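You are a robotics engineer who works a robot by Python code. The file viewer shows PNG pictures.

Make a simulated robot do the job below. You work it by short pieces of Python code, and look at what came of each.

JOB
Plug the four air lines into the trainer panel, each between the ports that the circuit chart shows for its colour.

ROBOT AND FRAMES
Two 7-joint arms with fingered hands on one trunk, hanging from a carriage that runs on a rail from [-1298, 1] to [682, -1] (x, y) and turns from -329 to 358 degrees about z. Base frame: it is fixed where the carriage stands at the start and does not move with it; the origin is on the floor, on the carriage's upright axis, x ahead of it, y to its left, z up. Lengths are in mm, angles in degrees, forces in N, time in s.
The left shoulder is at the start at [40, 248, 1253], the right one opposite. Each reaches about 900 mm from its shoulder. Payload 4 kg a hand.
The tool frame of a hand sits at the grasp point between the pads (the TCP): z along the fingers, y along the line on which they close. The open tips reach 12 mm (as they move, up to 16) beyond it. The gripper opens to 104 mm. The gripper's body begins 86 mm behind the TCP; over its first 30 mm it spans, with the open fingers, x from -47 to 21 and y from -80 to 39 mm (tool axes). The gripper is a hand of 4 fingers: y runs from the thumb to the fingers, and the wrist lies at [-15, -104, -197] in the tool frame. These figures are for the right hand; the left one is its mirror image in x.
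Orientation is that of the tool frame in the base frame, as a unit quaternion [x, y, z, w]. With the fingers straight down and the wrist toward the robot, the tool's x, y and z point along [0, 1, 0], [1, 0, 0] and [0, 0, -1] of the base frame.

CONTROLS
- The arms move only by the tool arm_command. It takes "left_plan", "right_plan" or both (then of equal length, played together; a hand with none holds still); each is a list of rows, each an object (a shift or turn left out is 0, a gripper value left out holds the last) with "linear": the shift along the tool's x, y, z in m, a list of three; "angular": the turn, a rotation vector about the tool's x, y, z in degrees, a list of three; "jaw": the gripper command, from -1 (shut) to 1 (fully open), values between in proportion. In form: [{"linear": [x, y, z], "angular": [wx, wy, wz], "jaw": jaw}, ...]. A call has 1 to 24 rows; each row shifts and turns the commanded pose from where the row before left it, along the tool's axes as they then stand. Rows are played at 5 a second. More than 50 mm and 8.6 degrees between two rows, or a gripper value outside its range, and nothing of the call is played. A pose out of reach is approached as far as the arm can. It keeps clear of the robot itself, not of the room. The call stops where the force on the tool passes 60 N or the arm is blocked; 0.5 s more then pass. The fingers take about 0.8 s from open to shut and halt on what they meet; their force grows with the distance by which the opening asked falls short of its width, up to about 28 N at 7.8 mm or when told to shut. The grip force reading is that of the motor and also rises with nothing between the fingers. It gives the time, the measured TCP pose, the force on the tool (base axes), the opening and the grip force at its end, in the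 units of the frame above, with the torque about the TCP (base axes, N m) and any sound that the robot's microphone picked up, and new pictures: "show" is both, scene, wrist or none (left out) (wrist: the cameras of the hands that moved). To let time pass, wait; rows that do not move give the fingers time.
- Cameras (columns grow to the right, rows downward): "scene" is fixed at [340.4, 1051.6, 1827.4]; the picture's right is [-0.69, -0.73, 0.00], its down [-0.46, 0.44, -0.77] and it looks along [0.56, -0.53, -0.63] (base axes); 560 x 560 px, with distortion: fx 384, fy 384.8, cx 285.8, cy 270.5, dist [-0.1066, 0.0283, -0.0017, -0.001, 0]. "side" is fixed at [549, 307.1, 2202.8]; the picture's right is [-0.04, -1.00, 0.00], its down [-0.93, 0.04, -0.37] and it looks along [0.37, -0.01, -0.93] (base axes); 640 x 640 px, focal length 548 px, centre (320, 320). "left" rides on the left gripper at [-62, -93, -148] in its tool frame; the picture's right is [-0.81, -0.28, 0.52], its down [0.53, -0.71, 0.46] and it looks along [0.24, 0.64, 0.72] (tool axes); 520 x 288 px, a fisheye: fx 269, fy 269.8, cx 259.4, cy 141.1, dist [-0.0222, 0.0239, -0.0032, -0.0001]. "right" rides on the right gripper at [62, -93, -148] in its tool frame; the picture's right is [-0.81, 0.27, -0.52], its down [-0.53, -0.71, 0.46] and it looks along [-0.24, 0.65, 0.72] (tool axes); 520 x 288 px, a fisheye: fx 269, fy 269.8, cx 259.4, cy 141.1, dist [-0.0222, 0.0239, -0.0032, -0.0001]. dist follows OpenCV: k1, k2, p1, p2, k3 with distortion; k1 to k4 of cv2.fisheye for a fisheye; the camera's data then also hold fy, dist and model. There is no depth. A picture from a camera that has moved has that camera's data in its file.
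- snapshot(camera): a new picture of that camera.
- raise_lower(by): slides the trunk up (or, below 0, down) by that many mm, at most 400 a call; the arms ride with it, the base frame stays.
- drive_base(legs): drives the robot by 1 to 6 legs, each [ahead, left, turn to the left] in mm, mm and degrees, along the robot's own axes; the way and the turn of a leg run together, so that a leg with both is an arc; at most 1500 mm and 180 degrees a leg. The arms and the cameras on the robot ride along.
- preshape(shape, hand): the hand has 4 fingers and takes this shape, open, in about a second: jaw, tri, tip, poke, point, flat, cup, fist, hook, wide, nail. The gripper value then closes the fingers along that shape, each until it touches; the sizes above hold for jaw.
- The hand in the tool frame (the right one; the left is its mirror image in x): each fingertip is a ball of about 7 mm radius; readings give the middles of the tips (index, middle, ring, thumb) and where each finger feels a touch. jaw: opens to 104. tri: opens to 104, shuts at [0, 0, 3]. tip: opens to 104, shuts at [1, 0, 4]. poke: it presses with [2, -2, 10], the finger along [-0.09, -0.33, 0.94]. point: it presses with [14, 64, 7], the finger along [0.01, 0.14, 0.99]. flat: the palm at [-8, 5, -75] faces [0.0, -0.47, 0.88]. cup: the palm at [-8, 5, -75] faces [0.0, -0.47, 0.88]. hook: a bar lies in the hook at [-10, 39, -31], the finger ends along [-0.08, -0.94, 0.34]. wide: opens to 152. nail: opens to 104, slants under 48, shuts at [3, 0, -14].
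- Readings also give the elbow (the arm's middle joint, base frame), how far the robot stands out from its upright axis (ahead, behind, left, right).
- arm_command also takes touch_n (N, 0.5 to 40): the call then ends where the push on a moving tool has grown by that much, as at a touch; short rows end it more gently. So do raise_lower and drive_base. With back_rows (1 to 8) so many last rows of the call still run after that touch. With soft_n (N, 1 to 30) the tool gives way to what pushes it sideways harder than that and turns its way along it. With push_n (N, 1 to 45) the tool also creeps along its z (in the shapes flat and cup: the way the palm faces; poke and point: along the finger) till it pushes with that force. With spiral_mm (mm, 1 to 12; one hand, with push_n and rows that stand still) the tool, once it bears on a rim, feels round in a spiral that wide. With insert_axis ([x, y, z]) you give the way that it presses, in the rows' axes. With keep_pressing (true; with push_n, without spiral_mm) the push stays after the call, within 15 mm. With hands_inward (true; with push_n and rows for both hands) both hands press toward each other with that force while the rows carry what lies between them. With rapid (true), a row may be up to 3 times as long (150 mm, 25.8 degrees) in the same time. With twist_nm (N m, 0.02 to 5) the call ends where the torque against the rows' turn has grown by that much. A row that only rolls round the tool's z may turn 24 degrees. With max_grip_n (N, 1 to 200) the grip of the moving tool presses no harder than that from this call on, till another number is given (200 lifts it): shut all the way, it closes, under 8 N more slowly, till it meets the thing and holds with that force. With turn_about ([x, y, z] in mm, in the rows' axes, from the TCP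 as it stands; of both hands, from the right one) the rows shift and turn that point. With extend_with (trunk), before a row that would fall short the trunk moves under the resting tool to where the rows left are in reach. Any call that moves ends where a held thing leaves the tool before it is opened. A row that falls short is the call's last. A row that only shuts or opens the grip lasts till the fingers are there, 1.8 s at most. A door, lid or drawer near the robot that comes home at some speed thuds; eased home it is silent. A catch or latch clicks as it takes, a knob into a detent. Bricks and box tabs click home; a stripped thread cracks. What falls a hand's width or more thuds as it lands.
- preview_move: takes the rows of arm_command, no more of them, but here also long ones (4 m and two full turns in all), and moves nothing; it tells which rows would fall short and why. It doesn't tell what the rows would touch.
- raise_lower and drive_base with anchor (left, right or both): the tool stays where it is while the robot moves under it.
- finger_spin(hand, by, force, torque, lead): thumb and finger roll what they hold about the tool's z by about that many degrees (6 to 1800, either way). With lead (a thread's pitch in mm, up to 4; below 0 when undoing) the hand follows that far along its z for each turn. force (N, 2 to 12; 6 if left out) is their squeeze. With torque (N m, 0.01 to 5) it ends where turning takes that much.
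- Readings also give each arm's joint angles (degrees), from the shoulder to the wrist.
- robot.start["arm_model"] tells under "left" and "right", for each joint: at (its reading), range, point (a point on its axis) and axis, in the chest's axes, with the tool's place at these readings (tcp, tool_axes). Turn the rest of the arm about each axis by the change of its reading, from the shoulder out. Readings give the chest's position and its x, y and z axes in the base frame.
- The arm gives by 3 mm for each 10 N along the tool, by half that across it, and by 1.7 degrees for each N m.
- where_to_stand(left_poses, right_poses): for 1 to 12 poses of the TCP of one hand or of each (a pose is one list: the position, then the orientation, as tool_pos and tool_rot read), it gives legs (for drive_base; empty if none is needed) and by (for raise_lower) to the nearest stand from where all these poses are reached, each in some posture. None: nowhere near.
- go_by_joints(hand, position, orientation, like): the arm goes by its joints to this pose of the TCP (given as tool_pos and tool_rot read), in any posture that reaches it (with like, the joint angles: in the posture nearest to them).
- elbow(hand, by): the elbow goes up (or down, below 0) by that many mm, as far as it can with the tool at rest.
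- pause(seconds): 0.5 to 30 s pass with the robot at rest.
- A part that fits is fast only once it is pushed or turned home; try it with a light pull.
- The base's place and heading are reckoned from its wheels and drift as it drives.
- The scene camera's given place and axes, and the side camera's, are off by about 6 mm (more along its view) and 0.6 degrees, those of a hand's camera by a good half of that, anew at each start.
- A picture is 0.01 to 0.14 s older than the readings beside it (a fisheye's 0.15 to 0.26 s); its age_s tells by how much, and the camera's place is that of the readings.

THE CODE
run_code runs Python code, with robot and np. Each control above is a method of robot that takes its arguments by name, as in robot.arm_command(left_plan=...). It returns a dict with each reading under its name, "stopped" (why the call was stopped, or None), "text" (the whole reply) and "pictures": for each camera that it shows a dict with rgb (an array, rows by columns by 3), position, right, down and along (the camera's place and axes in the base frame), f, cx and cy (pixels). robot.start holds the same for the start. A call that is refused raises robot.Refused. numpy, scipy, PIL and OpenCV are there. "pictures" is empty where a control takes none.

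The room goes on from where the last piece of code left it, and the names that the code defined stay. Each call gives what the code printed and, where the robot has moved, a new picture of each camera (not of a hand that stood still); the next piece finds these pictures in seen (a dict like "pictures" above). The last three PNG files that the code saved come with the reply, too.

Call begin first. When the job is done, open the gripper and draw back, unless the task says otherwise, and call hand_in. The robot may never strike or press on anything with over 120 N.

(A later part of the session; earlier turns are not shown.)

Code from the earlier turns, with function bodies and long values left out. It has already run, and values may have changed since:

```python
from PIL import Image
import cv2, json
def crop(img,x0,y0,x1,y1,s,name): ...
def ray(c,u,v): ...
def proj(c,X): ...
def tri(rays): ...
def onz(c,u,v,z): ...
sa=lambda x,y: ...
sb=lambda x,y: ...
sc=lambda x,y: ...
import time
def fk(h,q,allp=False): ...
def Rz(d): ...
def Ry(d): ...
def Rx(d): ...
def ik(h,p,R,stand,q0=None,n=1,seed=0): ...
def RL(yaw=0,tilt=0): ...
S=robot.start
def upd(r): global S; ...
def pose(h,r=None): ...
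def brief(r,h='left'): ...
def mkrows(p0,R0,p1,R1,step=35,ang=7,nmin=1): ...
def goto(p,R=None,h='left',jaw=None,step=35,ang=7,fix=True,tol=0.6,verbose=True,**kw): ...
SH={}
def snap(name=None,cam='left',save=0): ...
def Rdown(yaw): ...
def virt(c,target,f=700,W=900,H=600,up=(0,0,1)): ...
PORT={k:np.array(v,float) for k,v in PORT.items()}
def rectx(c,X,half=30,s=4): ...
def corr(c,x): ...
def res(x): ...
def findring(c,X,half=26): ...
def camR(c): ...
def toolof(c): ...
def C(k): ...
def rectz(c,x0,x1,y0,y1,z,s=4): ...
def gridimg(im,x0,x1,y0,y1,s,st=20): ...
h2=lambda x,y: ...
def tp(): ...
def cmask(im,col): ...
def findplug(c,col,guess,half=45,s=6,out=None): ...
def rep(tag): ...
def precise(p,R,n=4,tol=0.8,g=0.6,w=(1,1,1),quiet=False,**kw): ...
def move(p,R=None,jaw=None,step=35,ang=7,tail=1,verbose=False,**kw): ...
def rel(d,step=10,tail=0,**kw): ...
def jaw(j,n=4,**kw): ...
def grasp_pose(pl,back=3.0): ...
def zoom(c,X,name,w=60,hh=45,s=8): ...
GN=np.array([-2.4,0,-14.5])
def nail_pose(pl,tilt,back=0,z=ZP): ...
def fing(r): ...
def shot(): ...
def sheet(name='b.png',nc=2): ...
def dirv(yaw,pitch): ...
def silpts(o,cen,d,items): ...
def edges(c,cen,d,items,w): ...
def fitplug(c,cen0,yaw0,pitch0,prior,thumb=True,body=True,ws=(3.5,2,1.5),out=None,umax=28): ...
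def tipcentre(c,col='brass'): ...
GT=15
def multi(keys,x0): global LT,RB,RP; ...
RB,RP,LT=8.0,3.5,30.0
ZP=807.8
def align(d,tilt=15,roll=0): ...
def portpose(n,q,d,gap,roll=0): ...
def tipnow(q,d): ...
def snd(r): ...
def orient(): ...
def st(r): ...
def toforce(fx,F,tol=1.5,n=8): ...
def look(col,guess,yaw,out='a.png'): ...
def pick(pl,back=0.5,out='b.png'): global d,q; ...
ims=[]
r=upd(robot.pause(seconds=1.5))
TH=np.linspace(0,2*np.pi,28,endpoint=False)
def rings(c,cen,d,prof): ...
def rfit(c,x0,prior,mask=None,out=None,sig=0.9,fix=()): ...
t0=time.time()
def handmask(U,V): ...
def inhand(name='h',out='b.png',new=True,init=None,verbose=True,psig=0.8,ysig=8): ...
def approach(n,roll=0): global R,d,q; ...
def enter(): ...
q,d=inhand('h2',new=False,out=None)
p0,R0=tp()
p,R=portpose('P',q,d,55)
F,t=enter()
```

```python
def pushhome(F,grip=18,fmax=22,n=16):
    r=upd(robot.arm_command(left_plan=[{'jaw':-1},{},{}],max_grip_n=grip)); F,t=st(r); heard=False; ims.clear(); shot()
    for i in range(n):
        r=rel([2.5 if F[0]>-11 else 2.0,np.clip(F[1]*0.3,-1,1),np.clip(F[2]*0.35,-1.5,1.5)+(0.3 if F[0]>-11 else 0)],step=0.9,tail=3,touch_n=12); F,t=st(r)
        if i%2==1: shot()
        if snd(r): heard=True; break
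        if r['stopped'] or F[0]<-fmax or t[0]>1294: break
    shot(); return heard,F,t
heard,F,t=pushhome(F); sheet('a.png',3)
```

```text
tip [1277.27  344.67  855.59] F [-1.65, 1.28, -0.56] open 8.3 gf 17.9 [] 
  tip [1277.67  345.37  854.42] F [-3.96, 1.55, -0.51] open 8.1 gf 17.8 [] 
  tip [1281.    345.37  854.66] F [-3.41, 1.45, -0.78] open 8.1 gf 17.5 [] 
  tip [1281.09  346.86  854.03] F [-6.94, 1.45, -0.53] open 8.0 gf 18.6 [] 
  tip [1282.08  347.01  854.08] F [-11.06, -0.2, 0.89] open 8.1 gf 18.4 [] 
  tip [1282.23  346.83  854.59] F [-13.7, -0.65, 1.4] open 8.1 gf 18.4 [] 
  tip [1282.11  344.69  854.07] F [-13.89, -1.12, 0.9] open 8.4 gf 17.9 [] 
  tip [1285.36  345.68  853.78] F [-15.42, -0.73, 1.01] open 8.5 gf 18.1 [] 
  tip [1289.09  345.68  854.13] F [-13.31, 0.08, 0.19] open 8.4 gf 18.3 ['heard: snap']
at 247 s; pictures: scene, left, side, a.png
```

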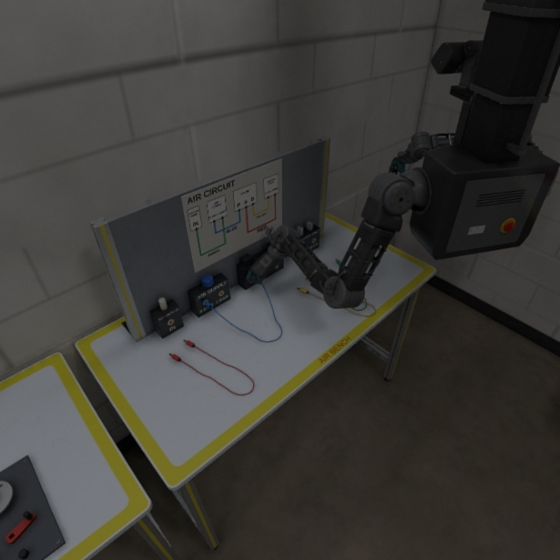

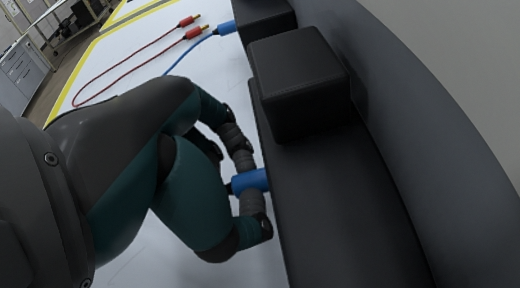

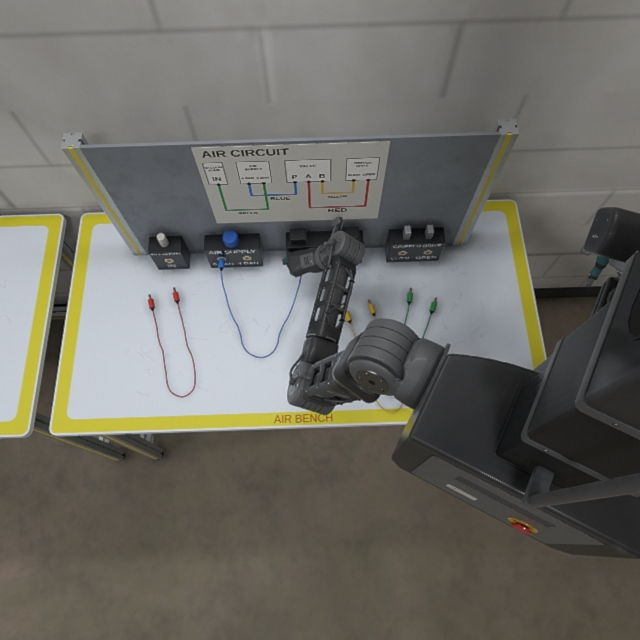

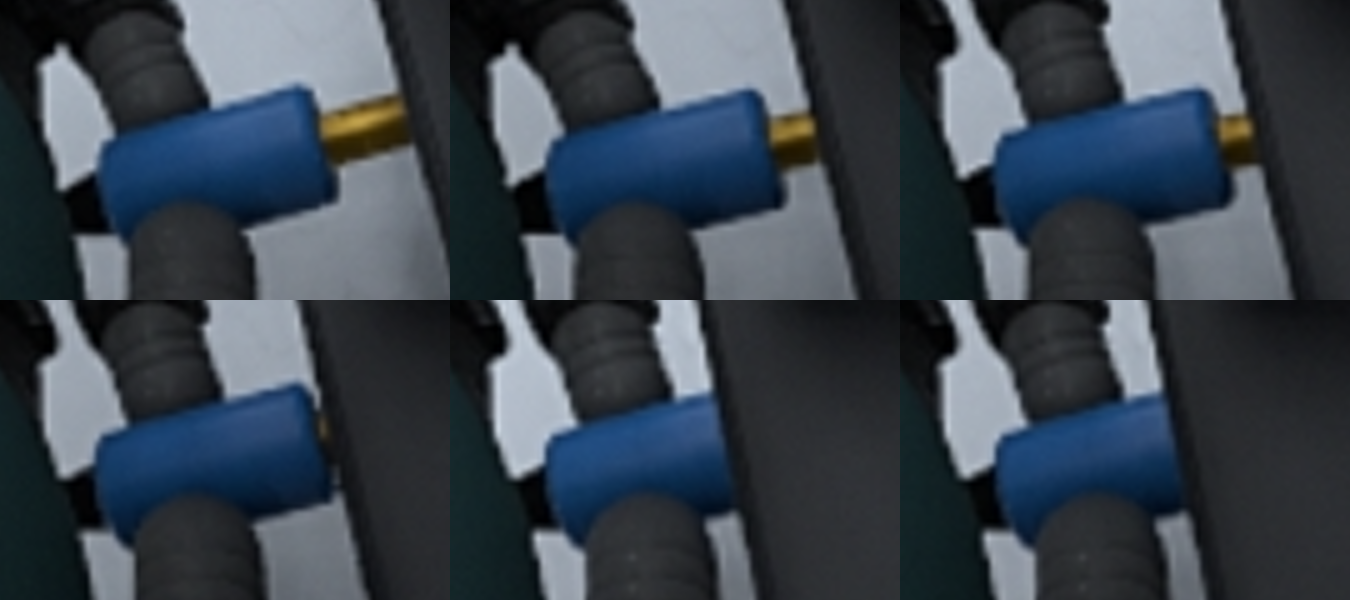

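```python
def finish(F,n,chk=True):
    r=rel([1.5,0,0],step=0.75,tail=3); F,t=st(r); thome=t[0]
    for i in range(10):
        r=rel([-np.clip((4.5-F[0])*0.6,1,5),np.clip(F[1]*0.3,-1,1),np.clip(F[2]*0.3,-1,1)],step=1.2,tail=3); F,t=st(r)
        if F[0]>3.3 or t[0]<thome-6: break
    held=F[0]>3.3 and t[0]>thome-6; print('   PULL TEST',held,F,round(thome-t[0],1))
    if not held: return False
    F=toforce(-7,F,tol=2.5); F=toforce(-1,F,tol=2)
    jaw(-0.45,n=2)
    p0,R0=tp(); r=move(p0+[-8,0,24],step=5,touch_n=6)
    if r['stopped']: return False
    r=move(p0+[-60,0,45],step=15)
    if chk:
        r=move([1175,PORT[n][1]-15,885],RL(-15,20)); c=snap('chk'); zoom(C('chk'),PORT[n]-[15,0,0],'a.png',70,50,6)
    return True
print(finish(F,'P'))
pl=look('g',(1159,48),-12,out='b.png'); brief(S)
```

```text
tip [1289.36  345.69  854.02] F [-16.16, -0.08, -0.26] open 8.4 gf 17.8 [] 
  tip [1289.54  344.97  854.65] F [-7.73, 0.03, -1.7] open 8.3 gf 17.6 [] 
  tip [1285.99  343.01  854.21] F [0.04, 0.35, -3.04] open 7.5 gf 18.5 [] 
  tip [1286.56  344.43  855.4 ] F [4.04, 0.21, -3.96] open 7.2 gf 18.0 [] 
   PULL TEST True [ 4.04  0.21 -3.96] 2.8
  tip [1286.36  344.07  854.36] F [-3.98, -1.51, 0.85] open 7.5 gf 18.2 [] 
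  tip [1286.76  343.21  852.6 ] F [-7.56, -0.65, -0.02] open 7.6 gf 18.0 [] 
  tip [1287.85  344.92  854.38] F [-1.2, 0.54, -0.91] open 7.6 gf 18.6 [] 
   jaw None 29.8 0.0 [[-1.9, 22.0, -14.4], [9.5, -3.9, -47.2], [24.8, -7.0, -56.4], [-2.2, -23.2, -14.9]] F [-0.13, -0.17, 0.31]
True
plug g [1157.29   49.82] yaw -11.8 tip at 30.1 area 476
left t 267.4 stop None pos [1130.7   45.6  851. ] F [-0.2, 0.0, 0.5] open 29.6 gf 0.1 q [-10, 3, -17, 111, -40, -108, 120]
at 267 s; pictures: scene, left, side, a.png, b.png
```

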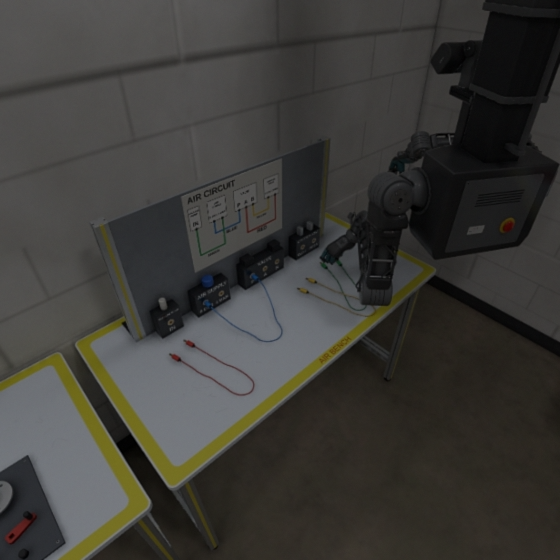

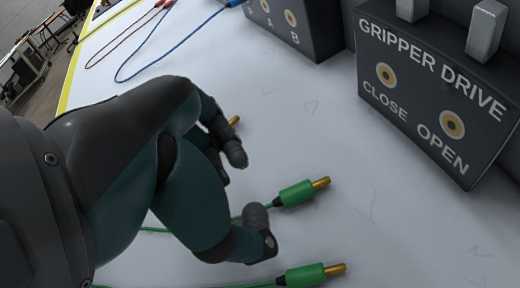

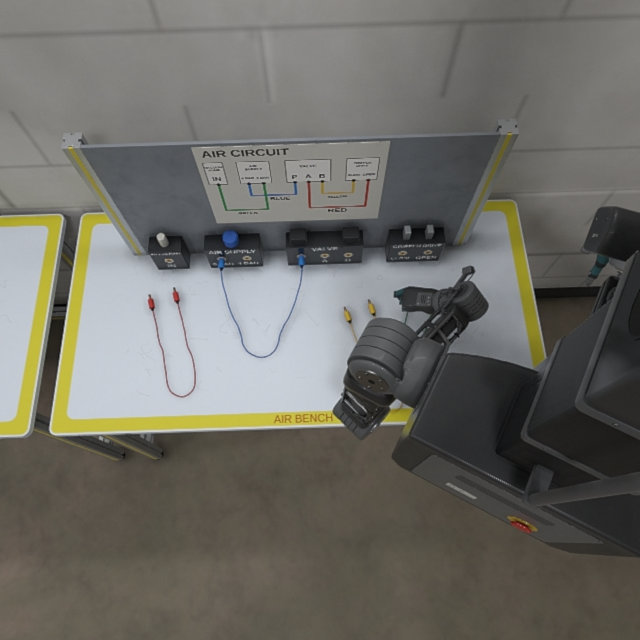

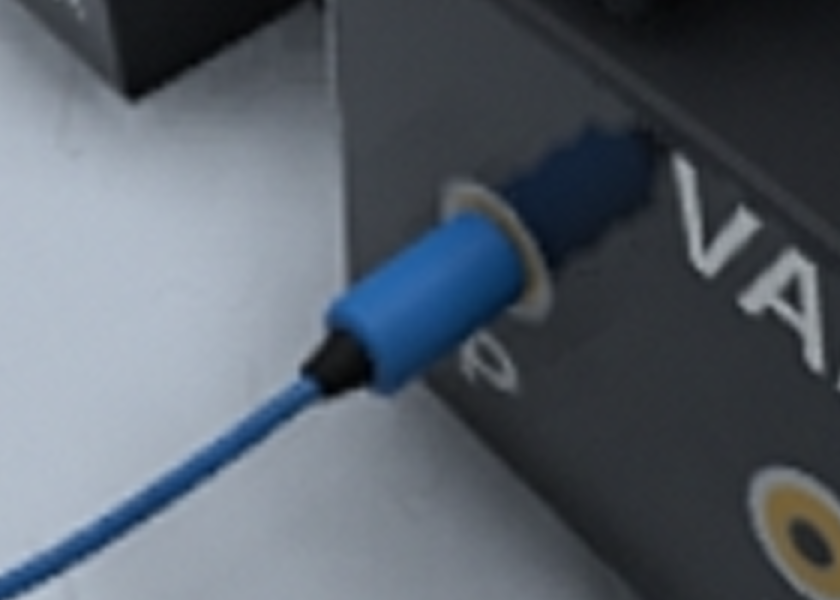

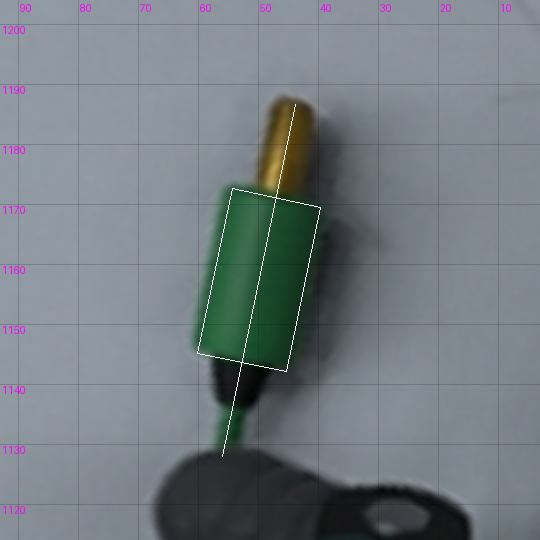

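```python
def pick(pl,back=-0.5,out='b.png'):
    global q,d
    if abs(S['left_opening']-28)>3: jaw(-0.48,n=2)
    gp,gR=nail_pose(pl,GT,back,z=820)
    move(gp+[0,0,15],gR,step=20); move(gp,gR,step=6); precise(gp,gR,tol=0.9,w=(1,1,0.3))
    r=rel([0,0,-17],step=2,touch_n=3); p0,R0=tp(); G=p0+R0@GN; print('   down',G,r.get('left_touch'),r['stopped'] and 'touch')
    if not r['stopped'] or G[2]>812.5:
        print('UNEXPECTED height'); c=snap('z'); zoom(C('z'),G,out); return False
    r=upd(robot.arm_command(left_plan=[{'jaw':-1},{},{}],max_grip_n=7.5,push_n=3)); fing(r)
    r=rel([0,0,16],step=4,tail=2); fing(r)
    if r['left_opening']<5: print('EMPTY'); return False
    q,d=inhand(out=out); return True
ok=pick(pl); brief(S)
stand=(668,-29.9,1328.5)
for p,Rr in [([1170,40,1080],RL(-30,50)),([1170,40,1080],RL(-45,40)),([1170,100,1080],RL(-30,50)),([1130,300,1000],RL(0,40)),([1100,500,900],RL(30,20)),([1100,620,830],RL(30,15))]:
    o=ik('left',p,Rr,stand,q0=S['left_joint angles'])[0]; print(p,round(o[1],1),round(o[2]),o[3])
```

```text
precise: at [1158.63   49.01  806.88] err [-0.55 -0.41  1.51] 0.34 its 1
   down [1159.69   49.13  809.02] [None, [9.6, 1.5, -23.9], None, None] touch
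   open 9.7 gf 7.6 tips [-3.0, 10.8, -14.8] [-3.3, -14.0, -15.7] touch [[-3.0, 6.6, -13.5], None, None, [-2.9, -7.7, -14.7]] F [-1.11, -0.59, 3.27] None
   open 9.1 gf 7.8 tips [-3.0, 10.8, -14.8] [-2.7, -13.1, -15.3] touch [[-2.8, 6.0, -14.0], None, None, [-2.3, -8.0, -14.7]] F [0.06, 0.15, 0.1] None
   in hand: centre [ -1.62  -1.38 -14.66] yaw -0.1 pitch -1.4 tip [-30.39  -1.42  -6.17] cost 0.076
left t 275.9 stop None pos [1159.9   48.7  808.1] F [0.0, -0.2, -0.6] open 9.1 gf 7.8 q [-7, 2, -14, 101, -39, -102, 122]
   | left_touch: [[-2.8, 6.0, -14.0], -, -, [-2.3, -8.0, -14.7]]
[1170, 40, 1080] 6.6 0 [-17.29   5.35 -17.02 144.   -50.03 -88.93 108.99]
[1170, 40, 1080] 25.6 0 [ -9.1   20.9  -13.59 144.   -25.11 -98.21 101.14]
[1170, 100, 1080] 37.5 0 [-18.25  27.52 -13.93 144.   -36.71 -95.72 124.94]
[1130, 300, 1000] 17.9 0 [-40.95   5.65  17.68 144.   -34.32 -87.13 122.87]
[1100, 500, 900] 0.0 21 [-19.54  -1.82  53.47 119.16 -25.19 -93.45 101.77]
[1100, 620, 830] 0.0 32 [-14.43   8.53  65.66  92.98 -20.03 -79.45  93.49]
at 276 s; pictures: scene, left, side, b.png
```

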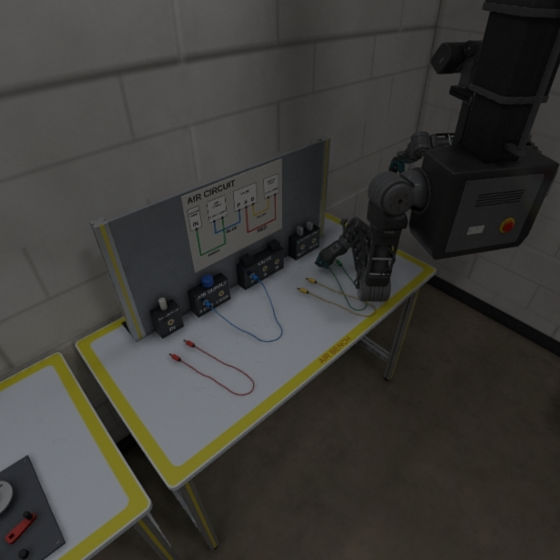

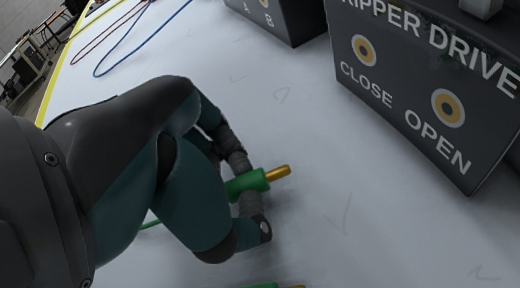

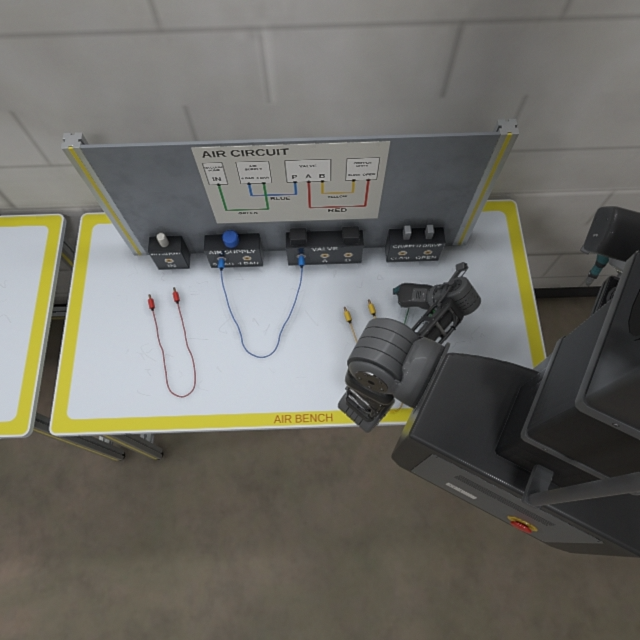

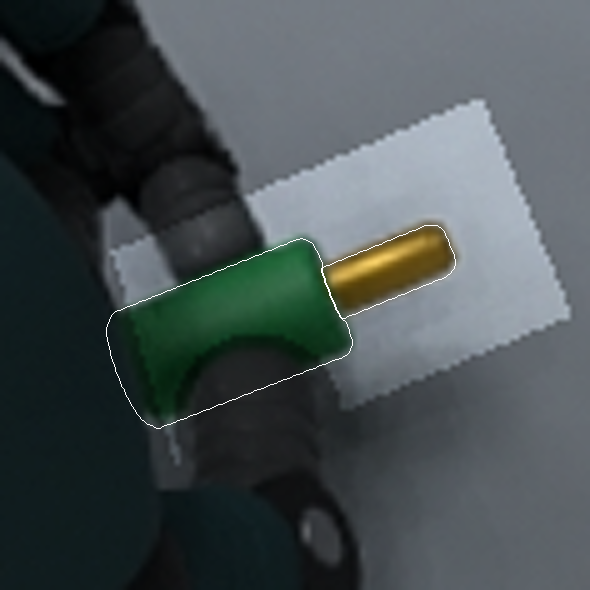

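```python
def overview(name='a.png'):
    c=robot.snapshot(camera='scene')['pictures']['scene']; a=np.clip(c['rgb'][200:420,140:420]*2.1,0,255).astype(np.uint8)
    Image.fromarray(a).resize((280*4,220*4),Image.BICUBIC).save(name)
r=rel([0,-15,30],step=10)
for i in range(3):
    r=upd(robot.raise_lower(by=85)); fing(r); print(r['left_tool_pos'],r['chest position'])
    if r['stopped']: break
overview()
```

```text
open 9.0 gf 7.4 tips [-3.0, 10.8, -14.8] [-2.7, -13.1, -15.3] touch [[-3.2, 6.3, -14.3], None, None, [-2.7, -7.9, -15.6]] F [-0.2, 0.5, 0.3] None
[1159.4, 33.3, 922.9] [667.5, -2.2, 1414.2]
   open 9.1 gf 7.8 tips [-3.0, 10.8, -14.8] [-1.9, -14.3, -14.6] touch [[-3.4, 5.6, -14.4], None, None, [-1.7, -8.6, -15.1]] F [0.9, 0.6, -0.6] None
[1159.9, 33.3, 1008.6] [667.6, 0.1, 1499.8]
   open 9.1 gf 7.6 tips [-3.0, 10.8, -14.8] [-1.9, -14.3, -14.6] touch [[-2.5, 5.7, -14.0], None, None, [-1.6, -8.0, -14.3]] F [0.5, -0.7, -0.4] None
[1160.2, 33.3, 1093.8] [668.1, 1.2, 1583.3]
at 283 s; pictures: scene, right, left, side, a.png
```

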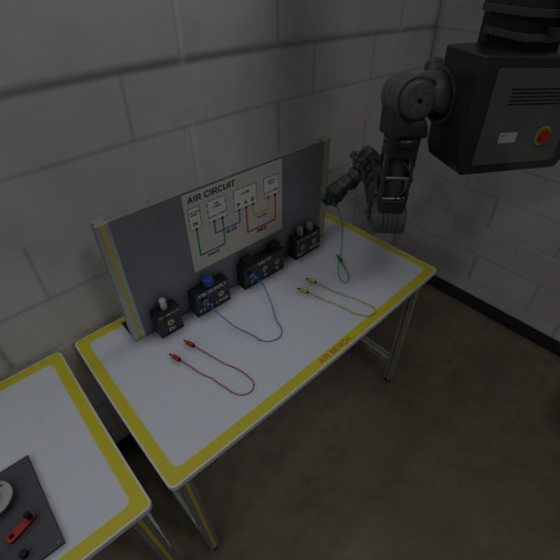

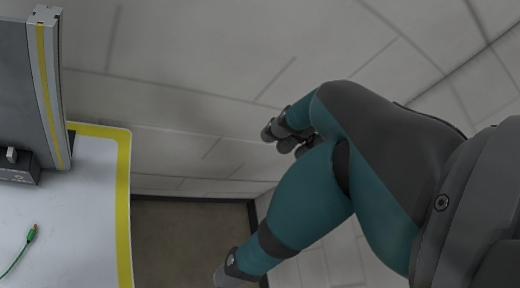

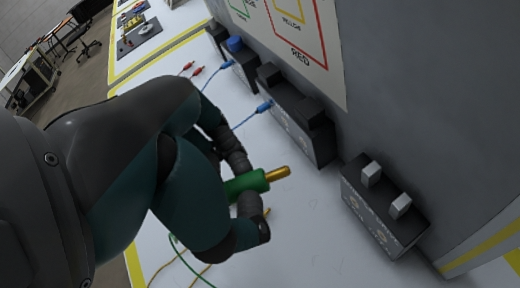

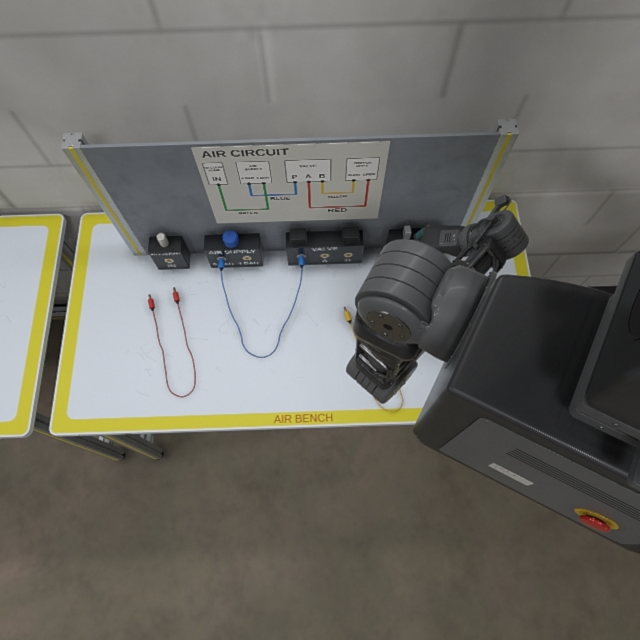

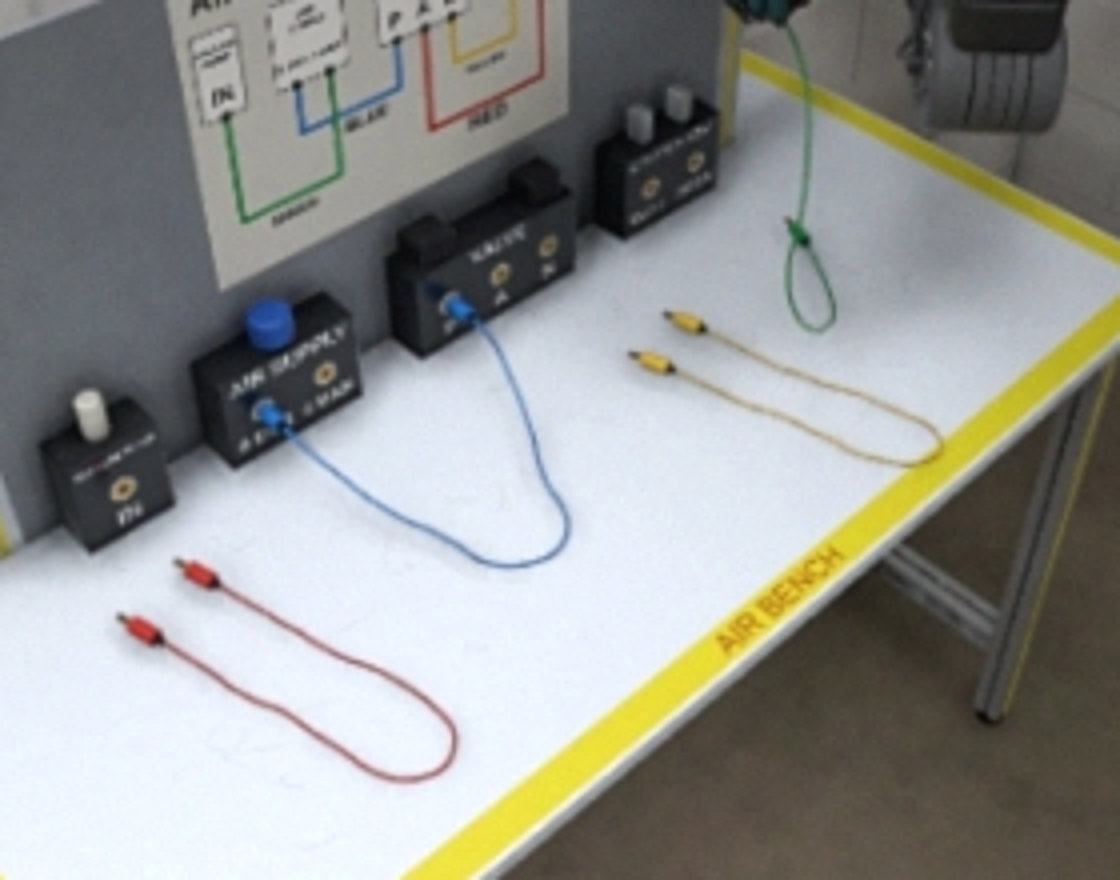

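```python
r=move([1090,330,1085],RL(10,15),step=20,ang=4); fing(r)
r=upd(robot.raise_lower(by=-130)); fing(r)
r=move([1080,410,1005],RL(20,15),step=20,ang=4); fing(r)
r=upd(robot.raise_lower(by=1328.5-r['chest position'][2])); fing(r); print(r['chest position'])
r=move([1075,520,865],RL(25,15),step=12,ang=4); fing(r); brief(r)
overview()
```

```text
open 9.0 gf 7.7 tips [-3.0, 10.8, -14.8] [-2.6, -14.4, -15.0] touch [[-2.9, 6.0, -13.8], None, None, [-3.3, -9.1, -15.3]] F [-0.4, 0.4, 0.0] None
   open 9.7 gf 7.8 tips [-3.0, 10.8, -14.8] [-2.0, -13.5, -14.5] touch [[-2.5, 5.4, -14.5], None, None, [-1.6, -9.0, -15.2]] F [0.3, 0.3, -0.1] None
   open 8.8 gf 7.7 tips [-2.6, 11.3, -12.8] [-2.0, -13.5, -14.5] touch [[-2.8, 5.8, -12.8], None, None, [-1.8, -9.8, -15.7]] F [0.3, -0.4, -0.3] None
   open 9.1 gf 7.4 tips [-3.2, 11.2, -13.8] [-2.0, -13.5, -14.5] touch [[-2.6, 5.9, -13.7], None, None, [-2.4, -8.7, -15.4]] F [0.2, -0.9, -0.1] None
[668.7, 0.2, 1329.0]
   open 9.2 gf 7.2 tips [-3.2, 11.2, -13.8] [-2.0, -13.5, -14.5] touch [[-3.0, 5.1, -13.7], None, None, [-2.6, -8.8, -15.3]] F [-0.4, -0.4, -0.1] None
left t 296.3 stop None pos [1074.4  518.6  863.7] F [-0.4, -0.4, -0.1] open 9.2 gf 7.2 q [-42, 14, 44, 115, -3, -92, 119]
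   | left_touch: [[-3.0, 5.1, -13.7], -, -, [-2.6, -8.8, -15.3]]
at 296 s; pictures: scene, right, left, side, a.png
```

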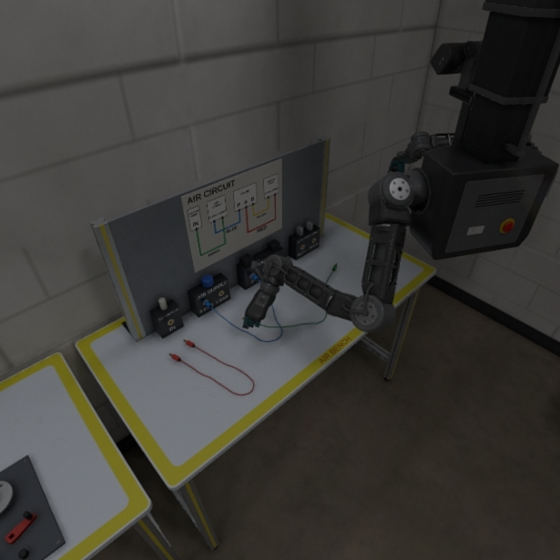

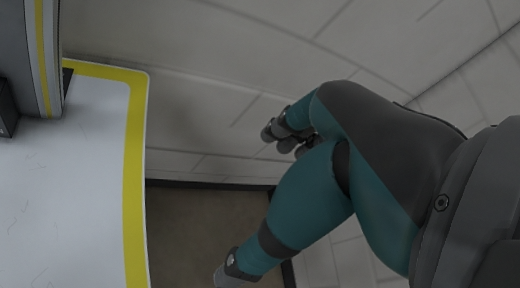

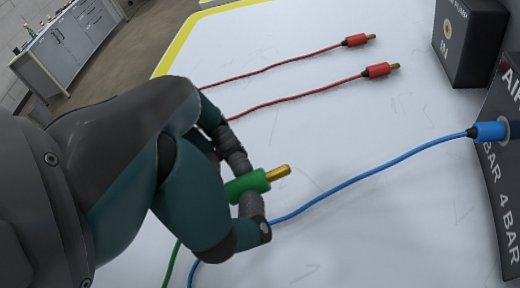

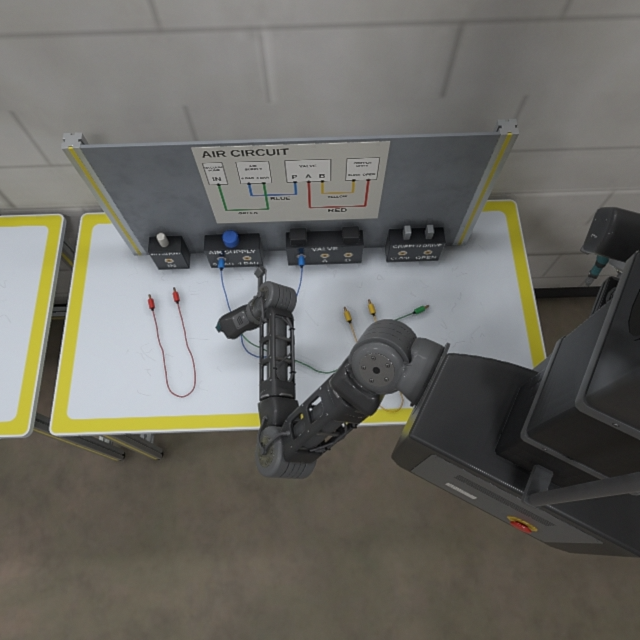

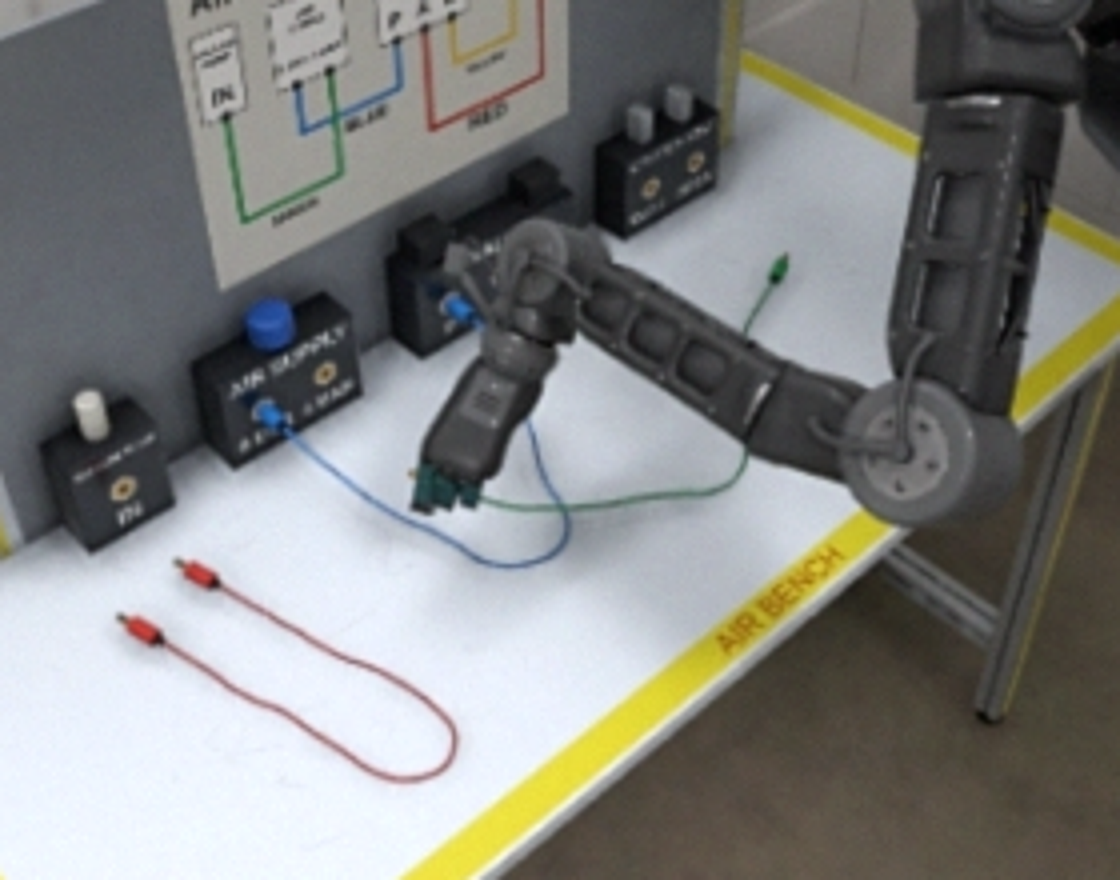

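```python
def place(xy,yaw):
    Rr=RL(yaw,GT); gp=np.array([xy[0],xy[1],826])-Rr@GN
    r=move(gp+[0,0,20],Rr,step=10,ang=4); r=move(gp,Rr,step=7); fing(r)
    r=rel([0,0,-22],step=2,touch_n=2.5); p0,R0=tp(); print('   down',p0+R0@GN,r['stopped'] and 'touch')
    rel([0,0,1])
    jaw(-0.48,n=2); r=rel([0,0,35],step=8)
place((1072,600),30)
r=move([1090,300,900],RL(-30,15),tail=0); r=move([1100,130,890],RL(-55,15)); brief(r)
snap('t'); gridimg(rectz(C('t'),980,1200,-40,260,ZP,3),980,1200,-40,260,3,20).save('b.png'); overview()
```

```text
open 9.2 gf 7.2 tips [-3.2, 11.2, -13.8] [-2.0, -13.5, -14.5] touch [[-3.4, 6.6, -14.6], None, None, [-2.2, -8.9, -15.1]] F [0.3, -0.2, -0.7] None
   down [1074.24  601.34  808.91] touch
   jaw None 27.9 0.0 [[-1.9, 20.9, -13.9], [7.7, -3.8, -47.2], [24.9, -6.4, -56.1], [-2.4, -23.1, -15.2]] F [0.05, 0.12, -0.09]
left t 310.0 stop None pos [1099.2  131.8  890.7] F [0.0, -0.3, 0.9] open 27.7 gf 0.1 q [-40, 24, -4, 138, -21, -79, 92]
at 310 s; pictures: scene, left, side, b.png, a.png
```

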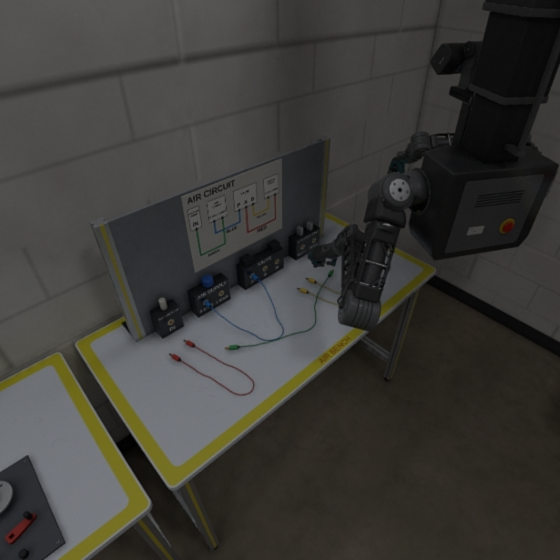

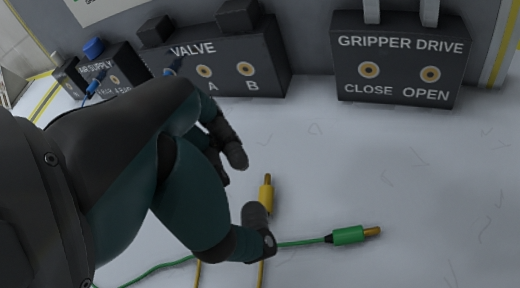

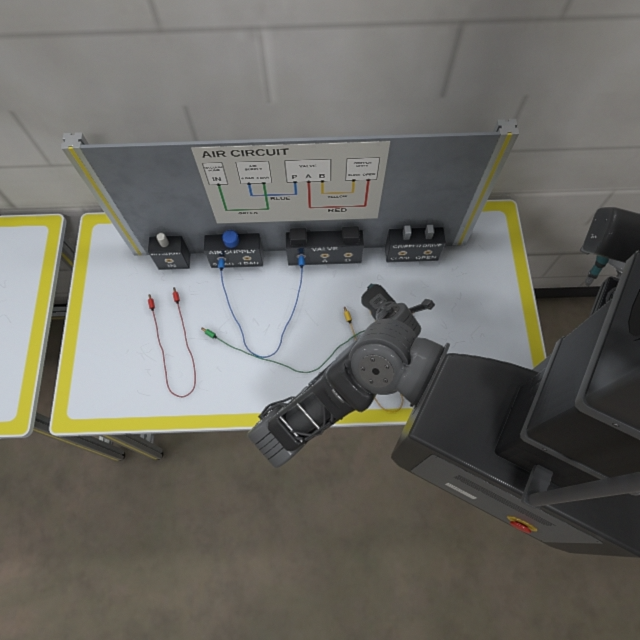

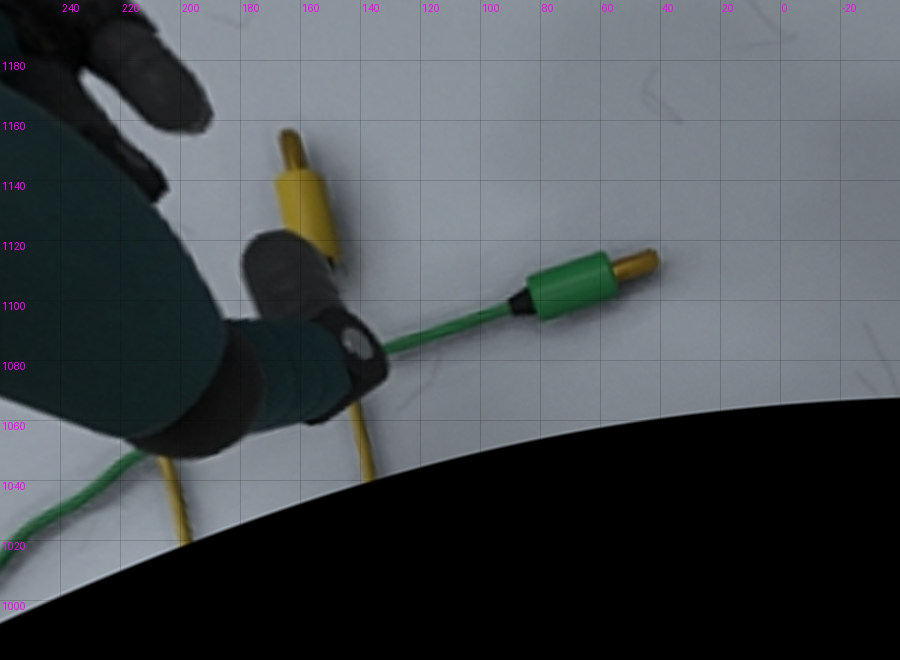

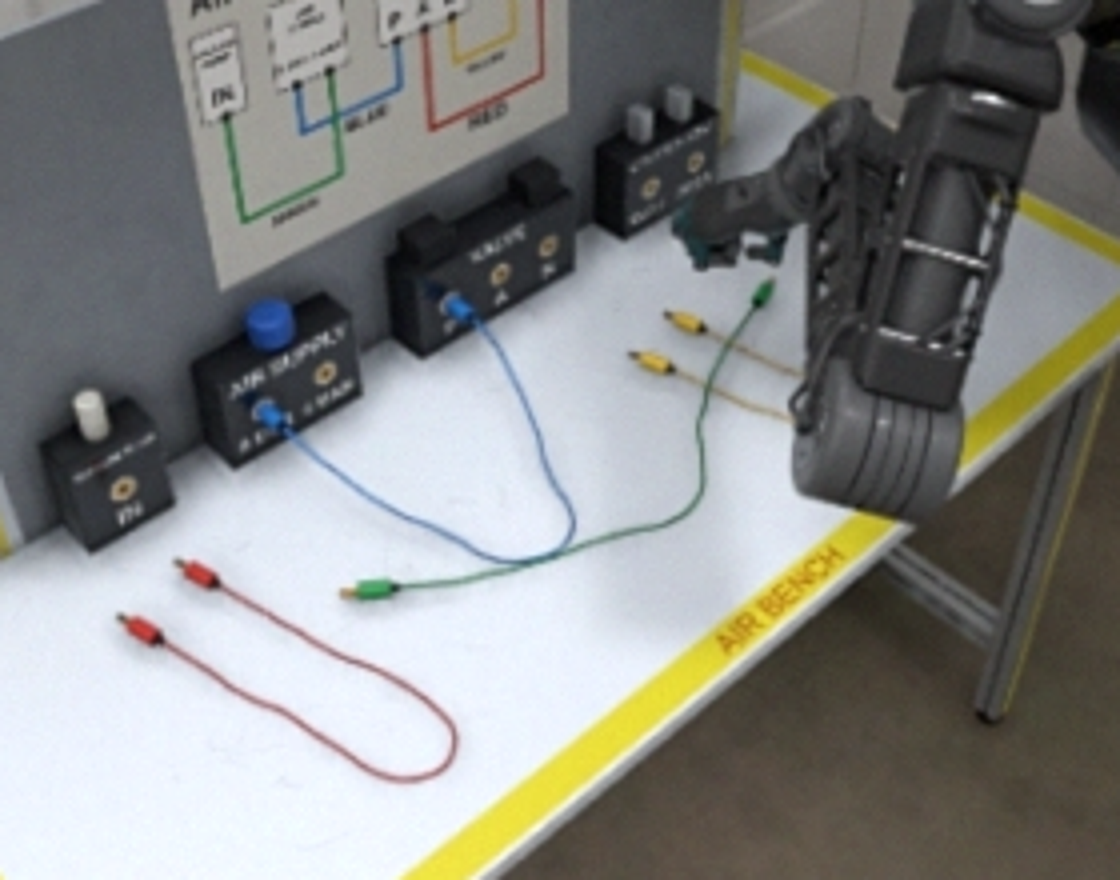

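```python
pl=findplug(C('t'),'g',(1105,70))
gp,gR=nail_pose(pl,GT,0,z=850)
r=move(gp-20*Rz(pl[1])[:,0],gR,verbose=True); snap('t'); pl=findplug(C('t'),'g',pl[0],out='a.png')
ok=pick(pl,back=0.5); brief(S)
```

```text
plug g [1104.43   69.79] yaw -71.7 tip at 30.2 area 440
left t 311.2 stop None pos [1098.3   86.4  834. ] F [-0.1, 0.1, -0.4] open 27.7 gf 0.0 q [-36, 29, -11, 128, -20, -65, 88]
plug g [1104.82   67.48] yaw -71.9 tip at 30.2 area 471
   precise: at [1105.33   65.88  805.41] err [ 0.22 -0.72  0.04] 0.33 its 3
   down [1105.76   68.11  809.38] [None, None, None, [2.0, -24.2, -6.8]] touch
   open 9.4 gf 7.3 tips [-3.0, 11.1, -14.7] [-2.8, -13.9, -14.6] touch [[-1.4, 8.1, -13.1], None, None, [-1.8, -8.2, -13.3]] F [-0.47, 0.39, 2.95] None
   open 9.4 gf 3.1 tips [-2.9, 10.4, -12.6] [-2.8, -13.9, -14.6] touch [[-3.1, 6.3, -12.7], None, None, [-2.9, -7.5, -14.9]] F [-0.21, 0.13, -0.49] None
   in hand: centre [ -4.38  -1.29 -13.54] yaw 1.9 pitch -1.2 tip [-33.17  -0.28  -5.18] cost 0.055
left t 320.0 stop None pos [1105.4   67.   807.5] F [0.4, -0.1, -0.9] open 9.4 gf 3.1 q [-32, 26, -14, 122, -22, -63, 89]
   | left_touch: [[-3.1, 6.3, -12.7], -, -, [-2.9, -7.5, -14.9]]
at 320 s; pictures: scene, left, side, a.png, b.png
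```

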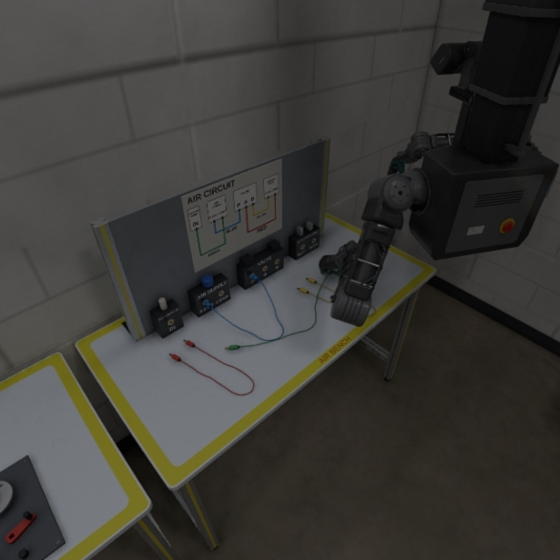

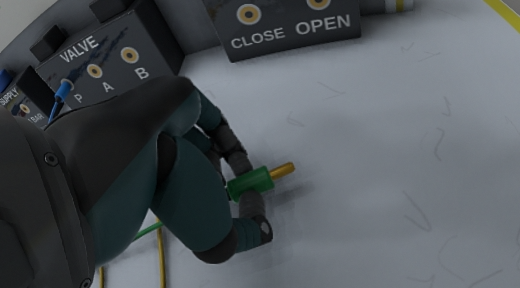

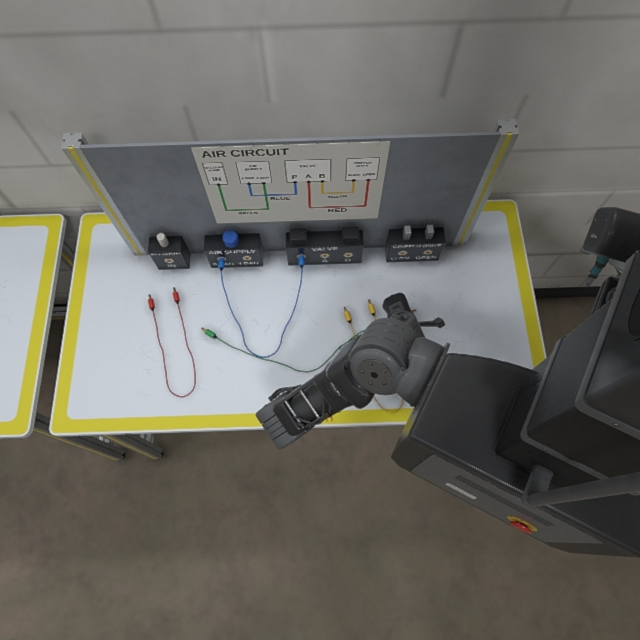

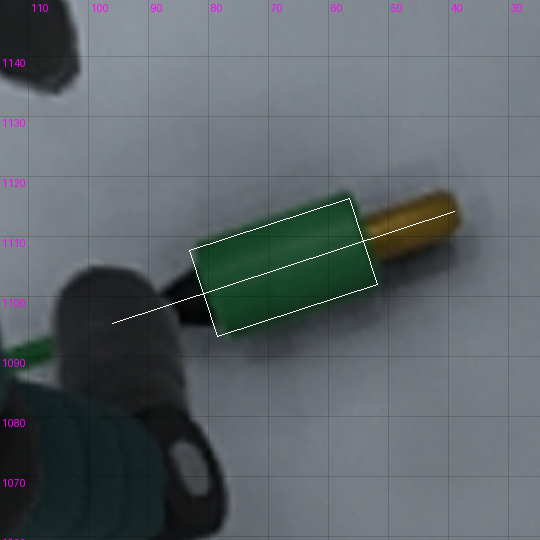

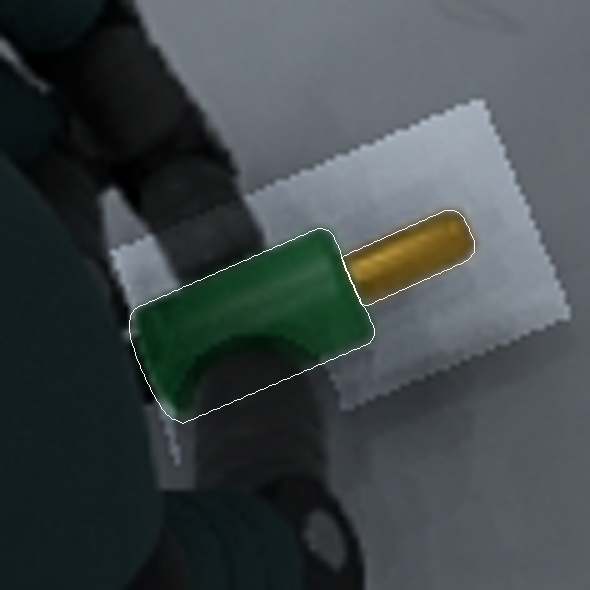

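```python
def setgrip():
    if S['left_grasp_force']<5:
        r=upd(robot.arm_command(left_plan=[{'jaw':-1},{},{}],max_grip_n=12)); fing(r)
setgrip()
p0,R0=tp(); r=move([1120,90,880],RL(-55,15),step=15,ang=4)
r=move([1140,300,920],RL(-25,15),step=18,ang=4); fing(r)
r=move([1160,470,900],RL(0,15),step=18,ang=4); fing(r)
p,R=portpose('4',q,d,55); move(p+[0,0,10],R,step=15,ang=4)
approach('4'); F,t=enter(); sheet('a.png',1)
```

```text
open 9.4 gf 5.0 tips [-2.9, 10.4, -12.6] [-2.8, -13.9, -14.6] touch [[-2.5, 6.1, -13.3], None, None, [-2.8, -8.2, -15.5]] F [-0.2, 0.1, 0.11] None
   open 9.3 gf 5.8 tips [-2.9, 10.4, -12.6] [-1.8, -14.2, -15.2] touch [[-2.8, 6.2, -13.2], None, None, [-1.6, -8.2, -15.0]] F [0.3, -0.7, -0.5] None
   open 9.2 gf 5.3 tips [-2.9, 10.4, -12.6] [-1.8, -14.2, -15.2] touch [[-3.3, 6.2, -13.2], None, None, [-2.0, -8.6, -14.7]] F [-0.2, 0.5, -0.4] None
   open 9.1 gf 5.2 tips [-3.5, 11.1, -13.8] [-2.9, -14.5, -14.7] touch [[-3.5, 6.6, -14.3], None, None, [-2.9, -8.9, -15.1]] F [-0.3, -0.1, 0.0] None
   in hand: centre [ -4.49  -1.26 -13.26] yaw 2.9 pitch -1.2 tip [-33.26   0.25  -4.88] cost 0.117
   precise: at [1235.78  495.95  841.71] err [-0.68 -0.14  0.3 ] 0.35 its 0
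   tip (array([1266.28,  494.82,  855.8 ]), array([1., 0., 0.])) port [1272.   494.8  855.4]
  tip [1277.1   495.44  854.95] F [-1.8, 1.1, -0.7] open 8.9 gf 8.8 [] stopped in row 11 (left hand): the force on the tool changed by as much as was asked; the commanded pose now lies on the row's line, as far along as the tool got
at 335 s; pictures: scene, left, side, b.png, a.png
```

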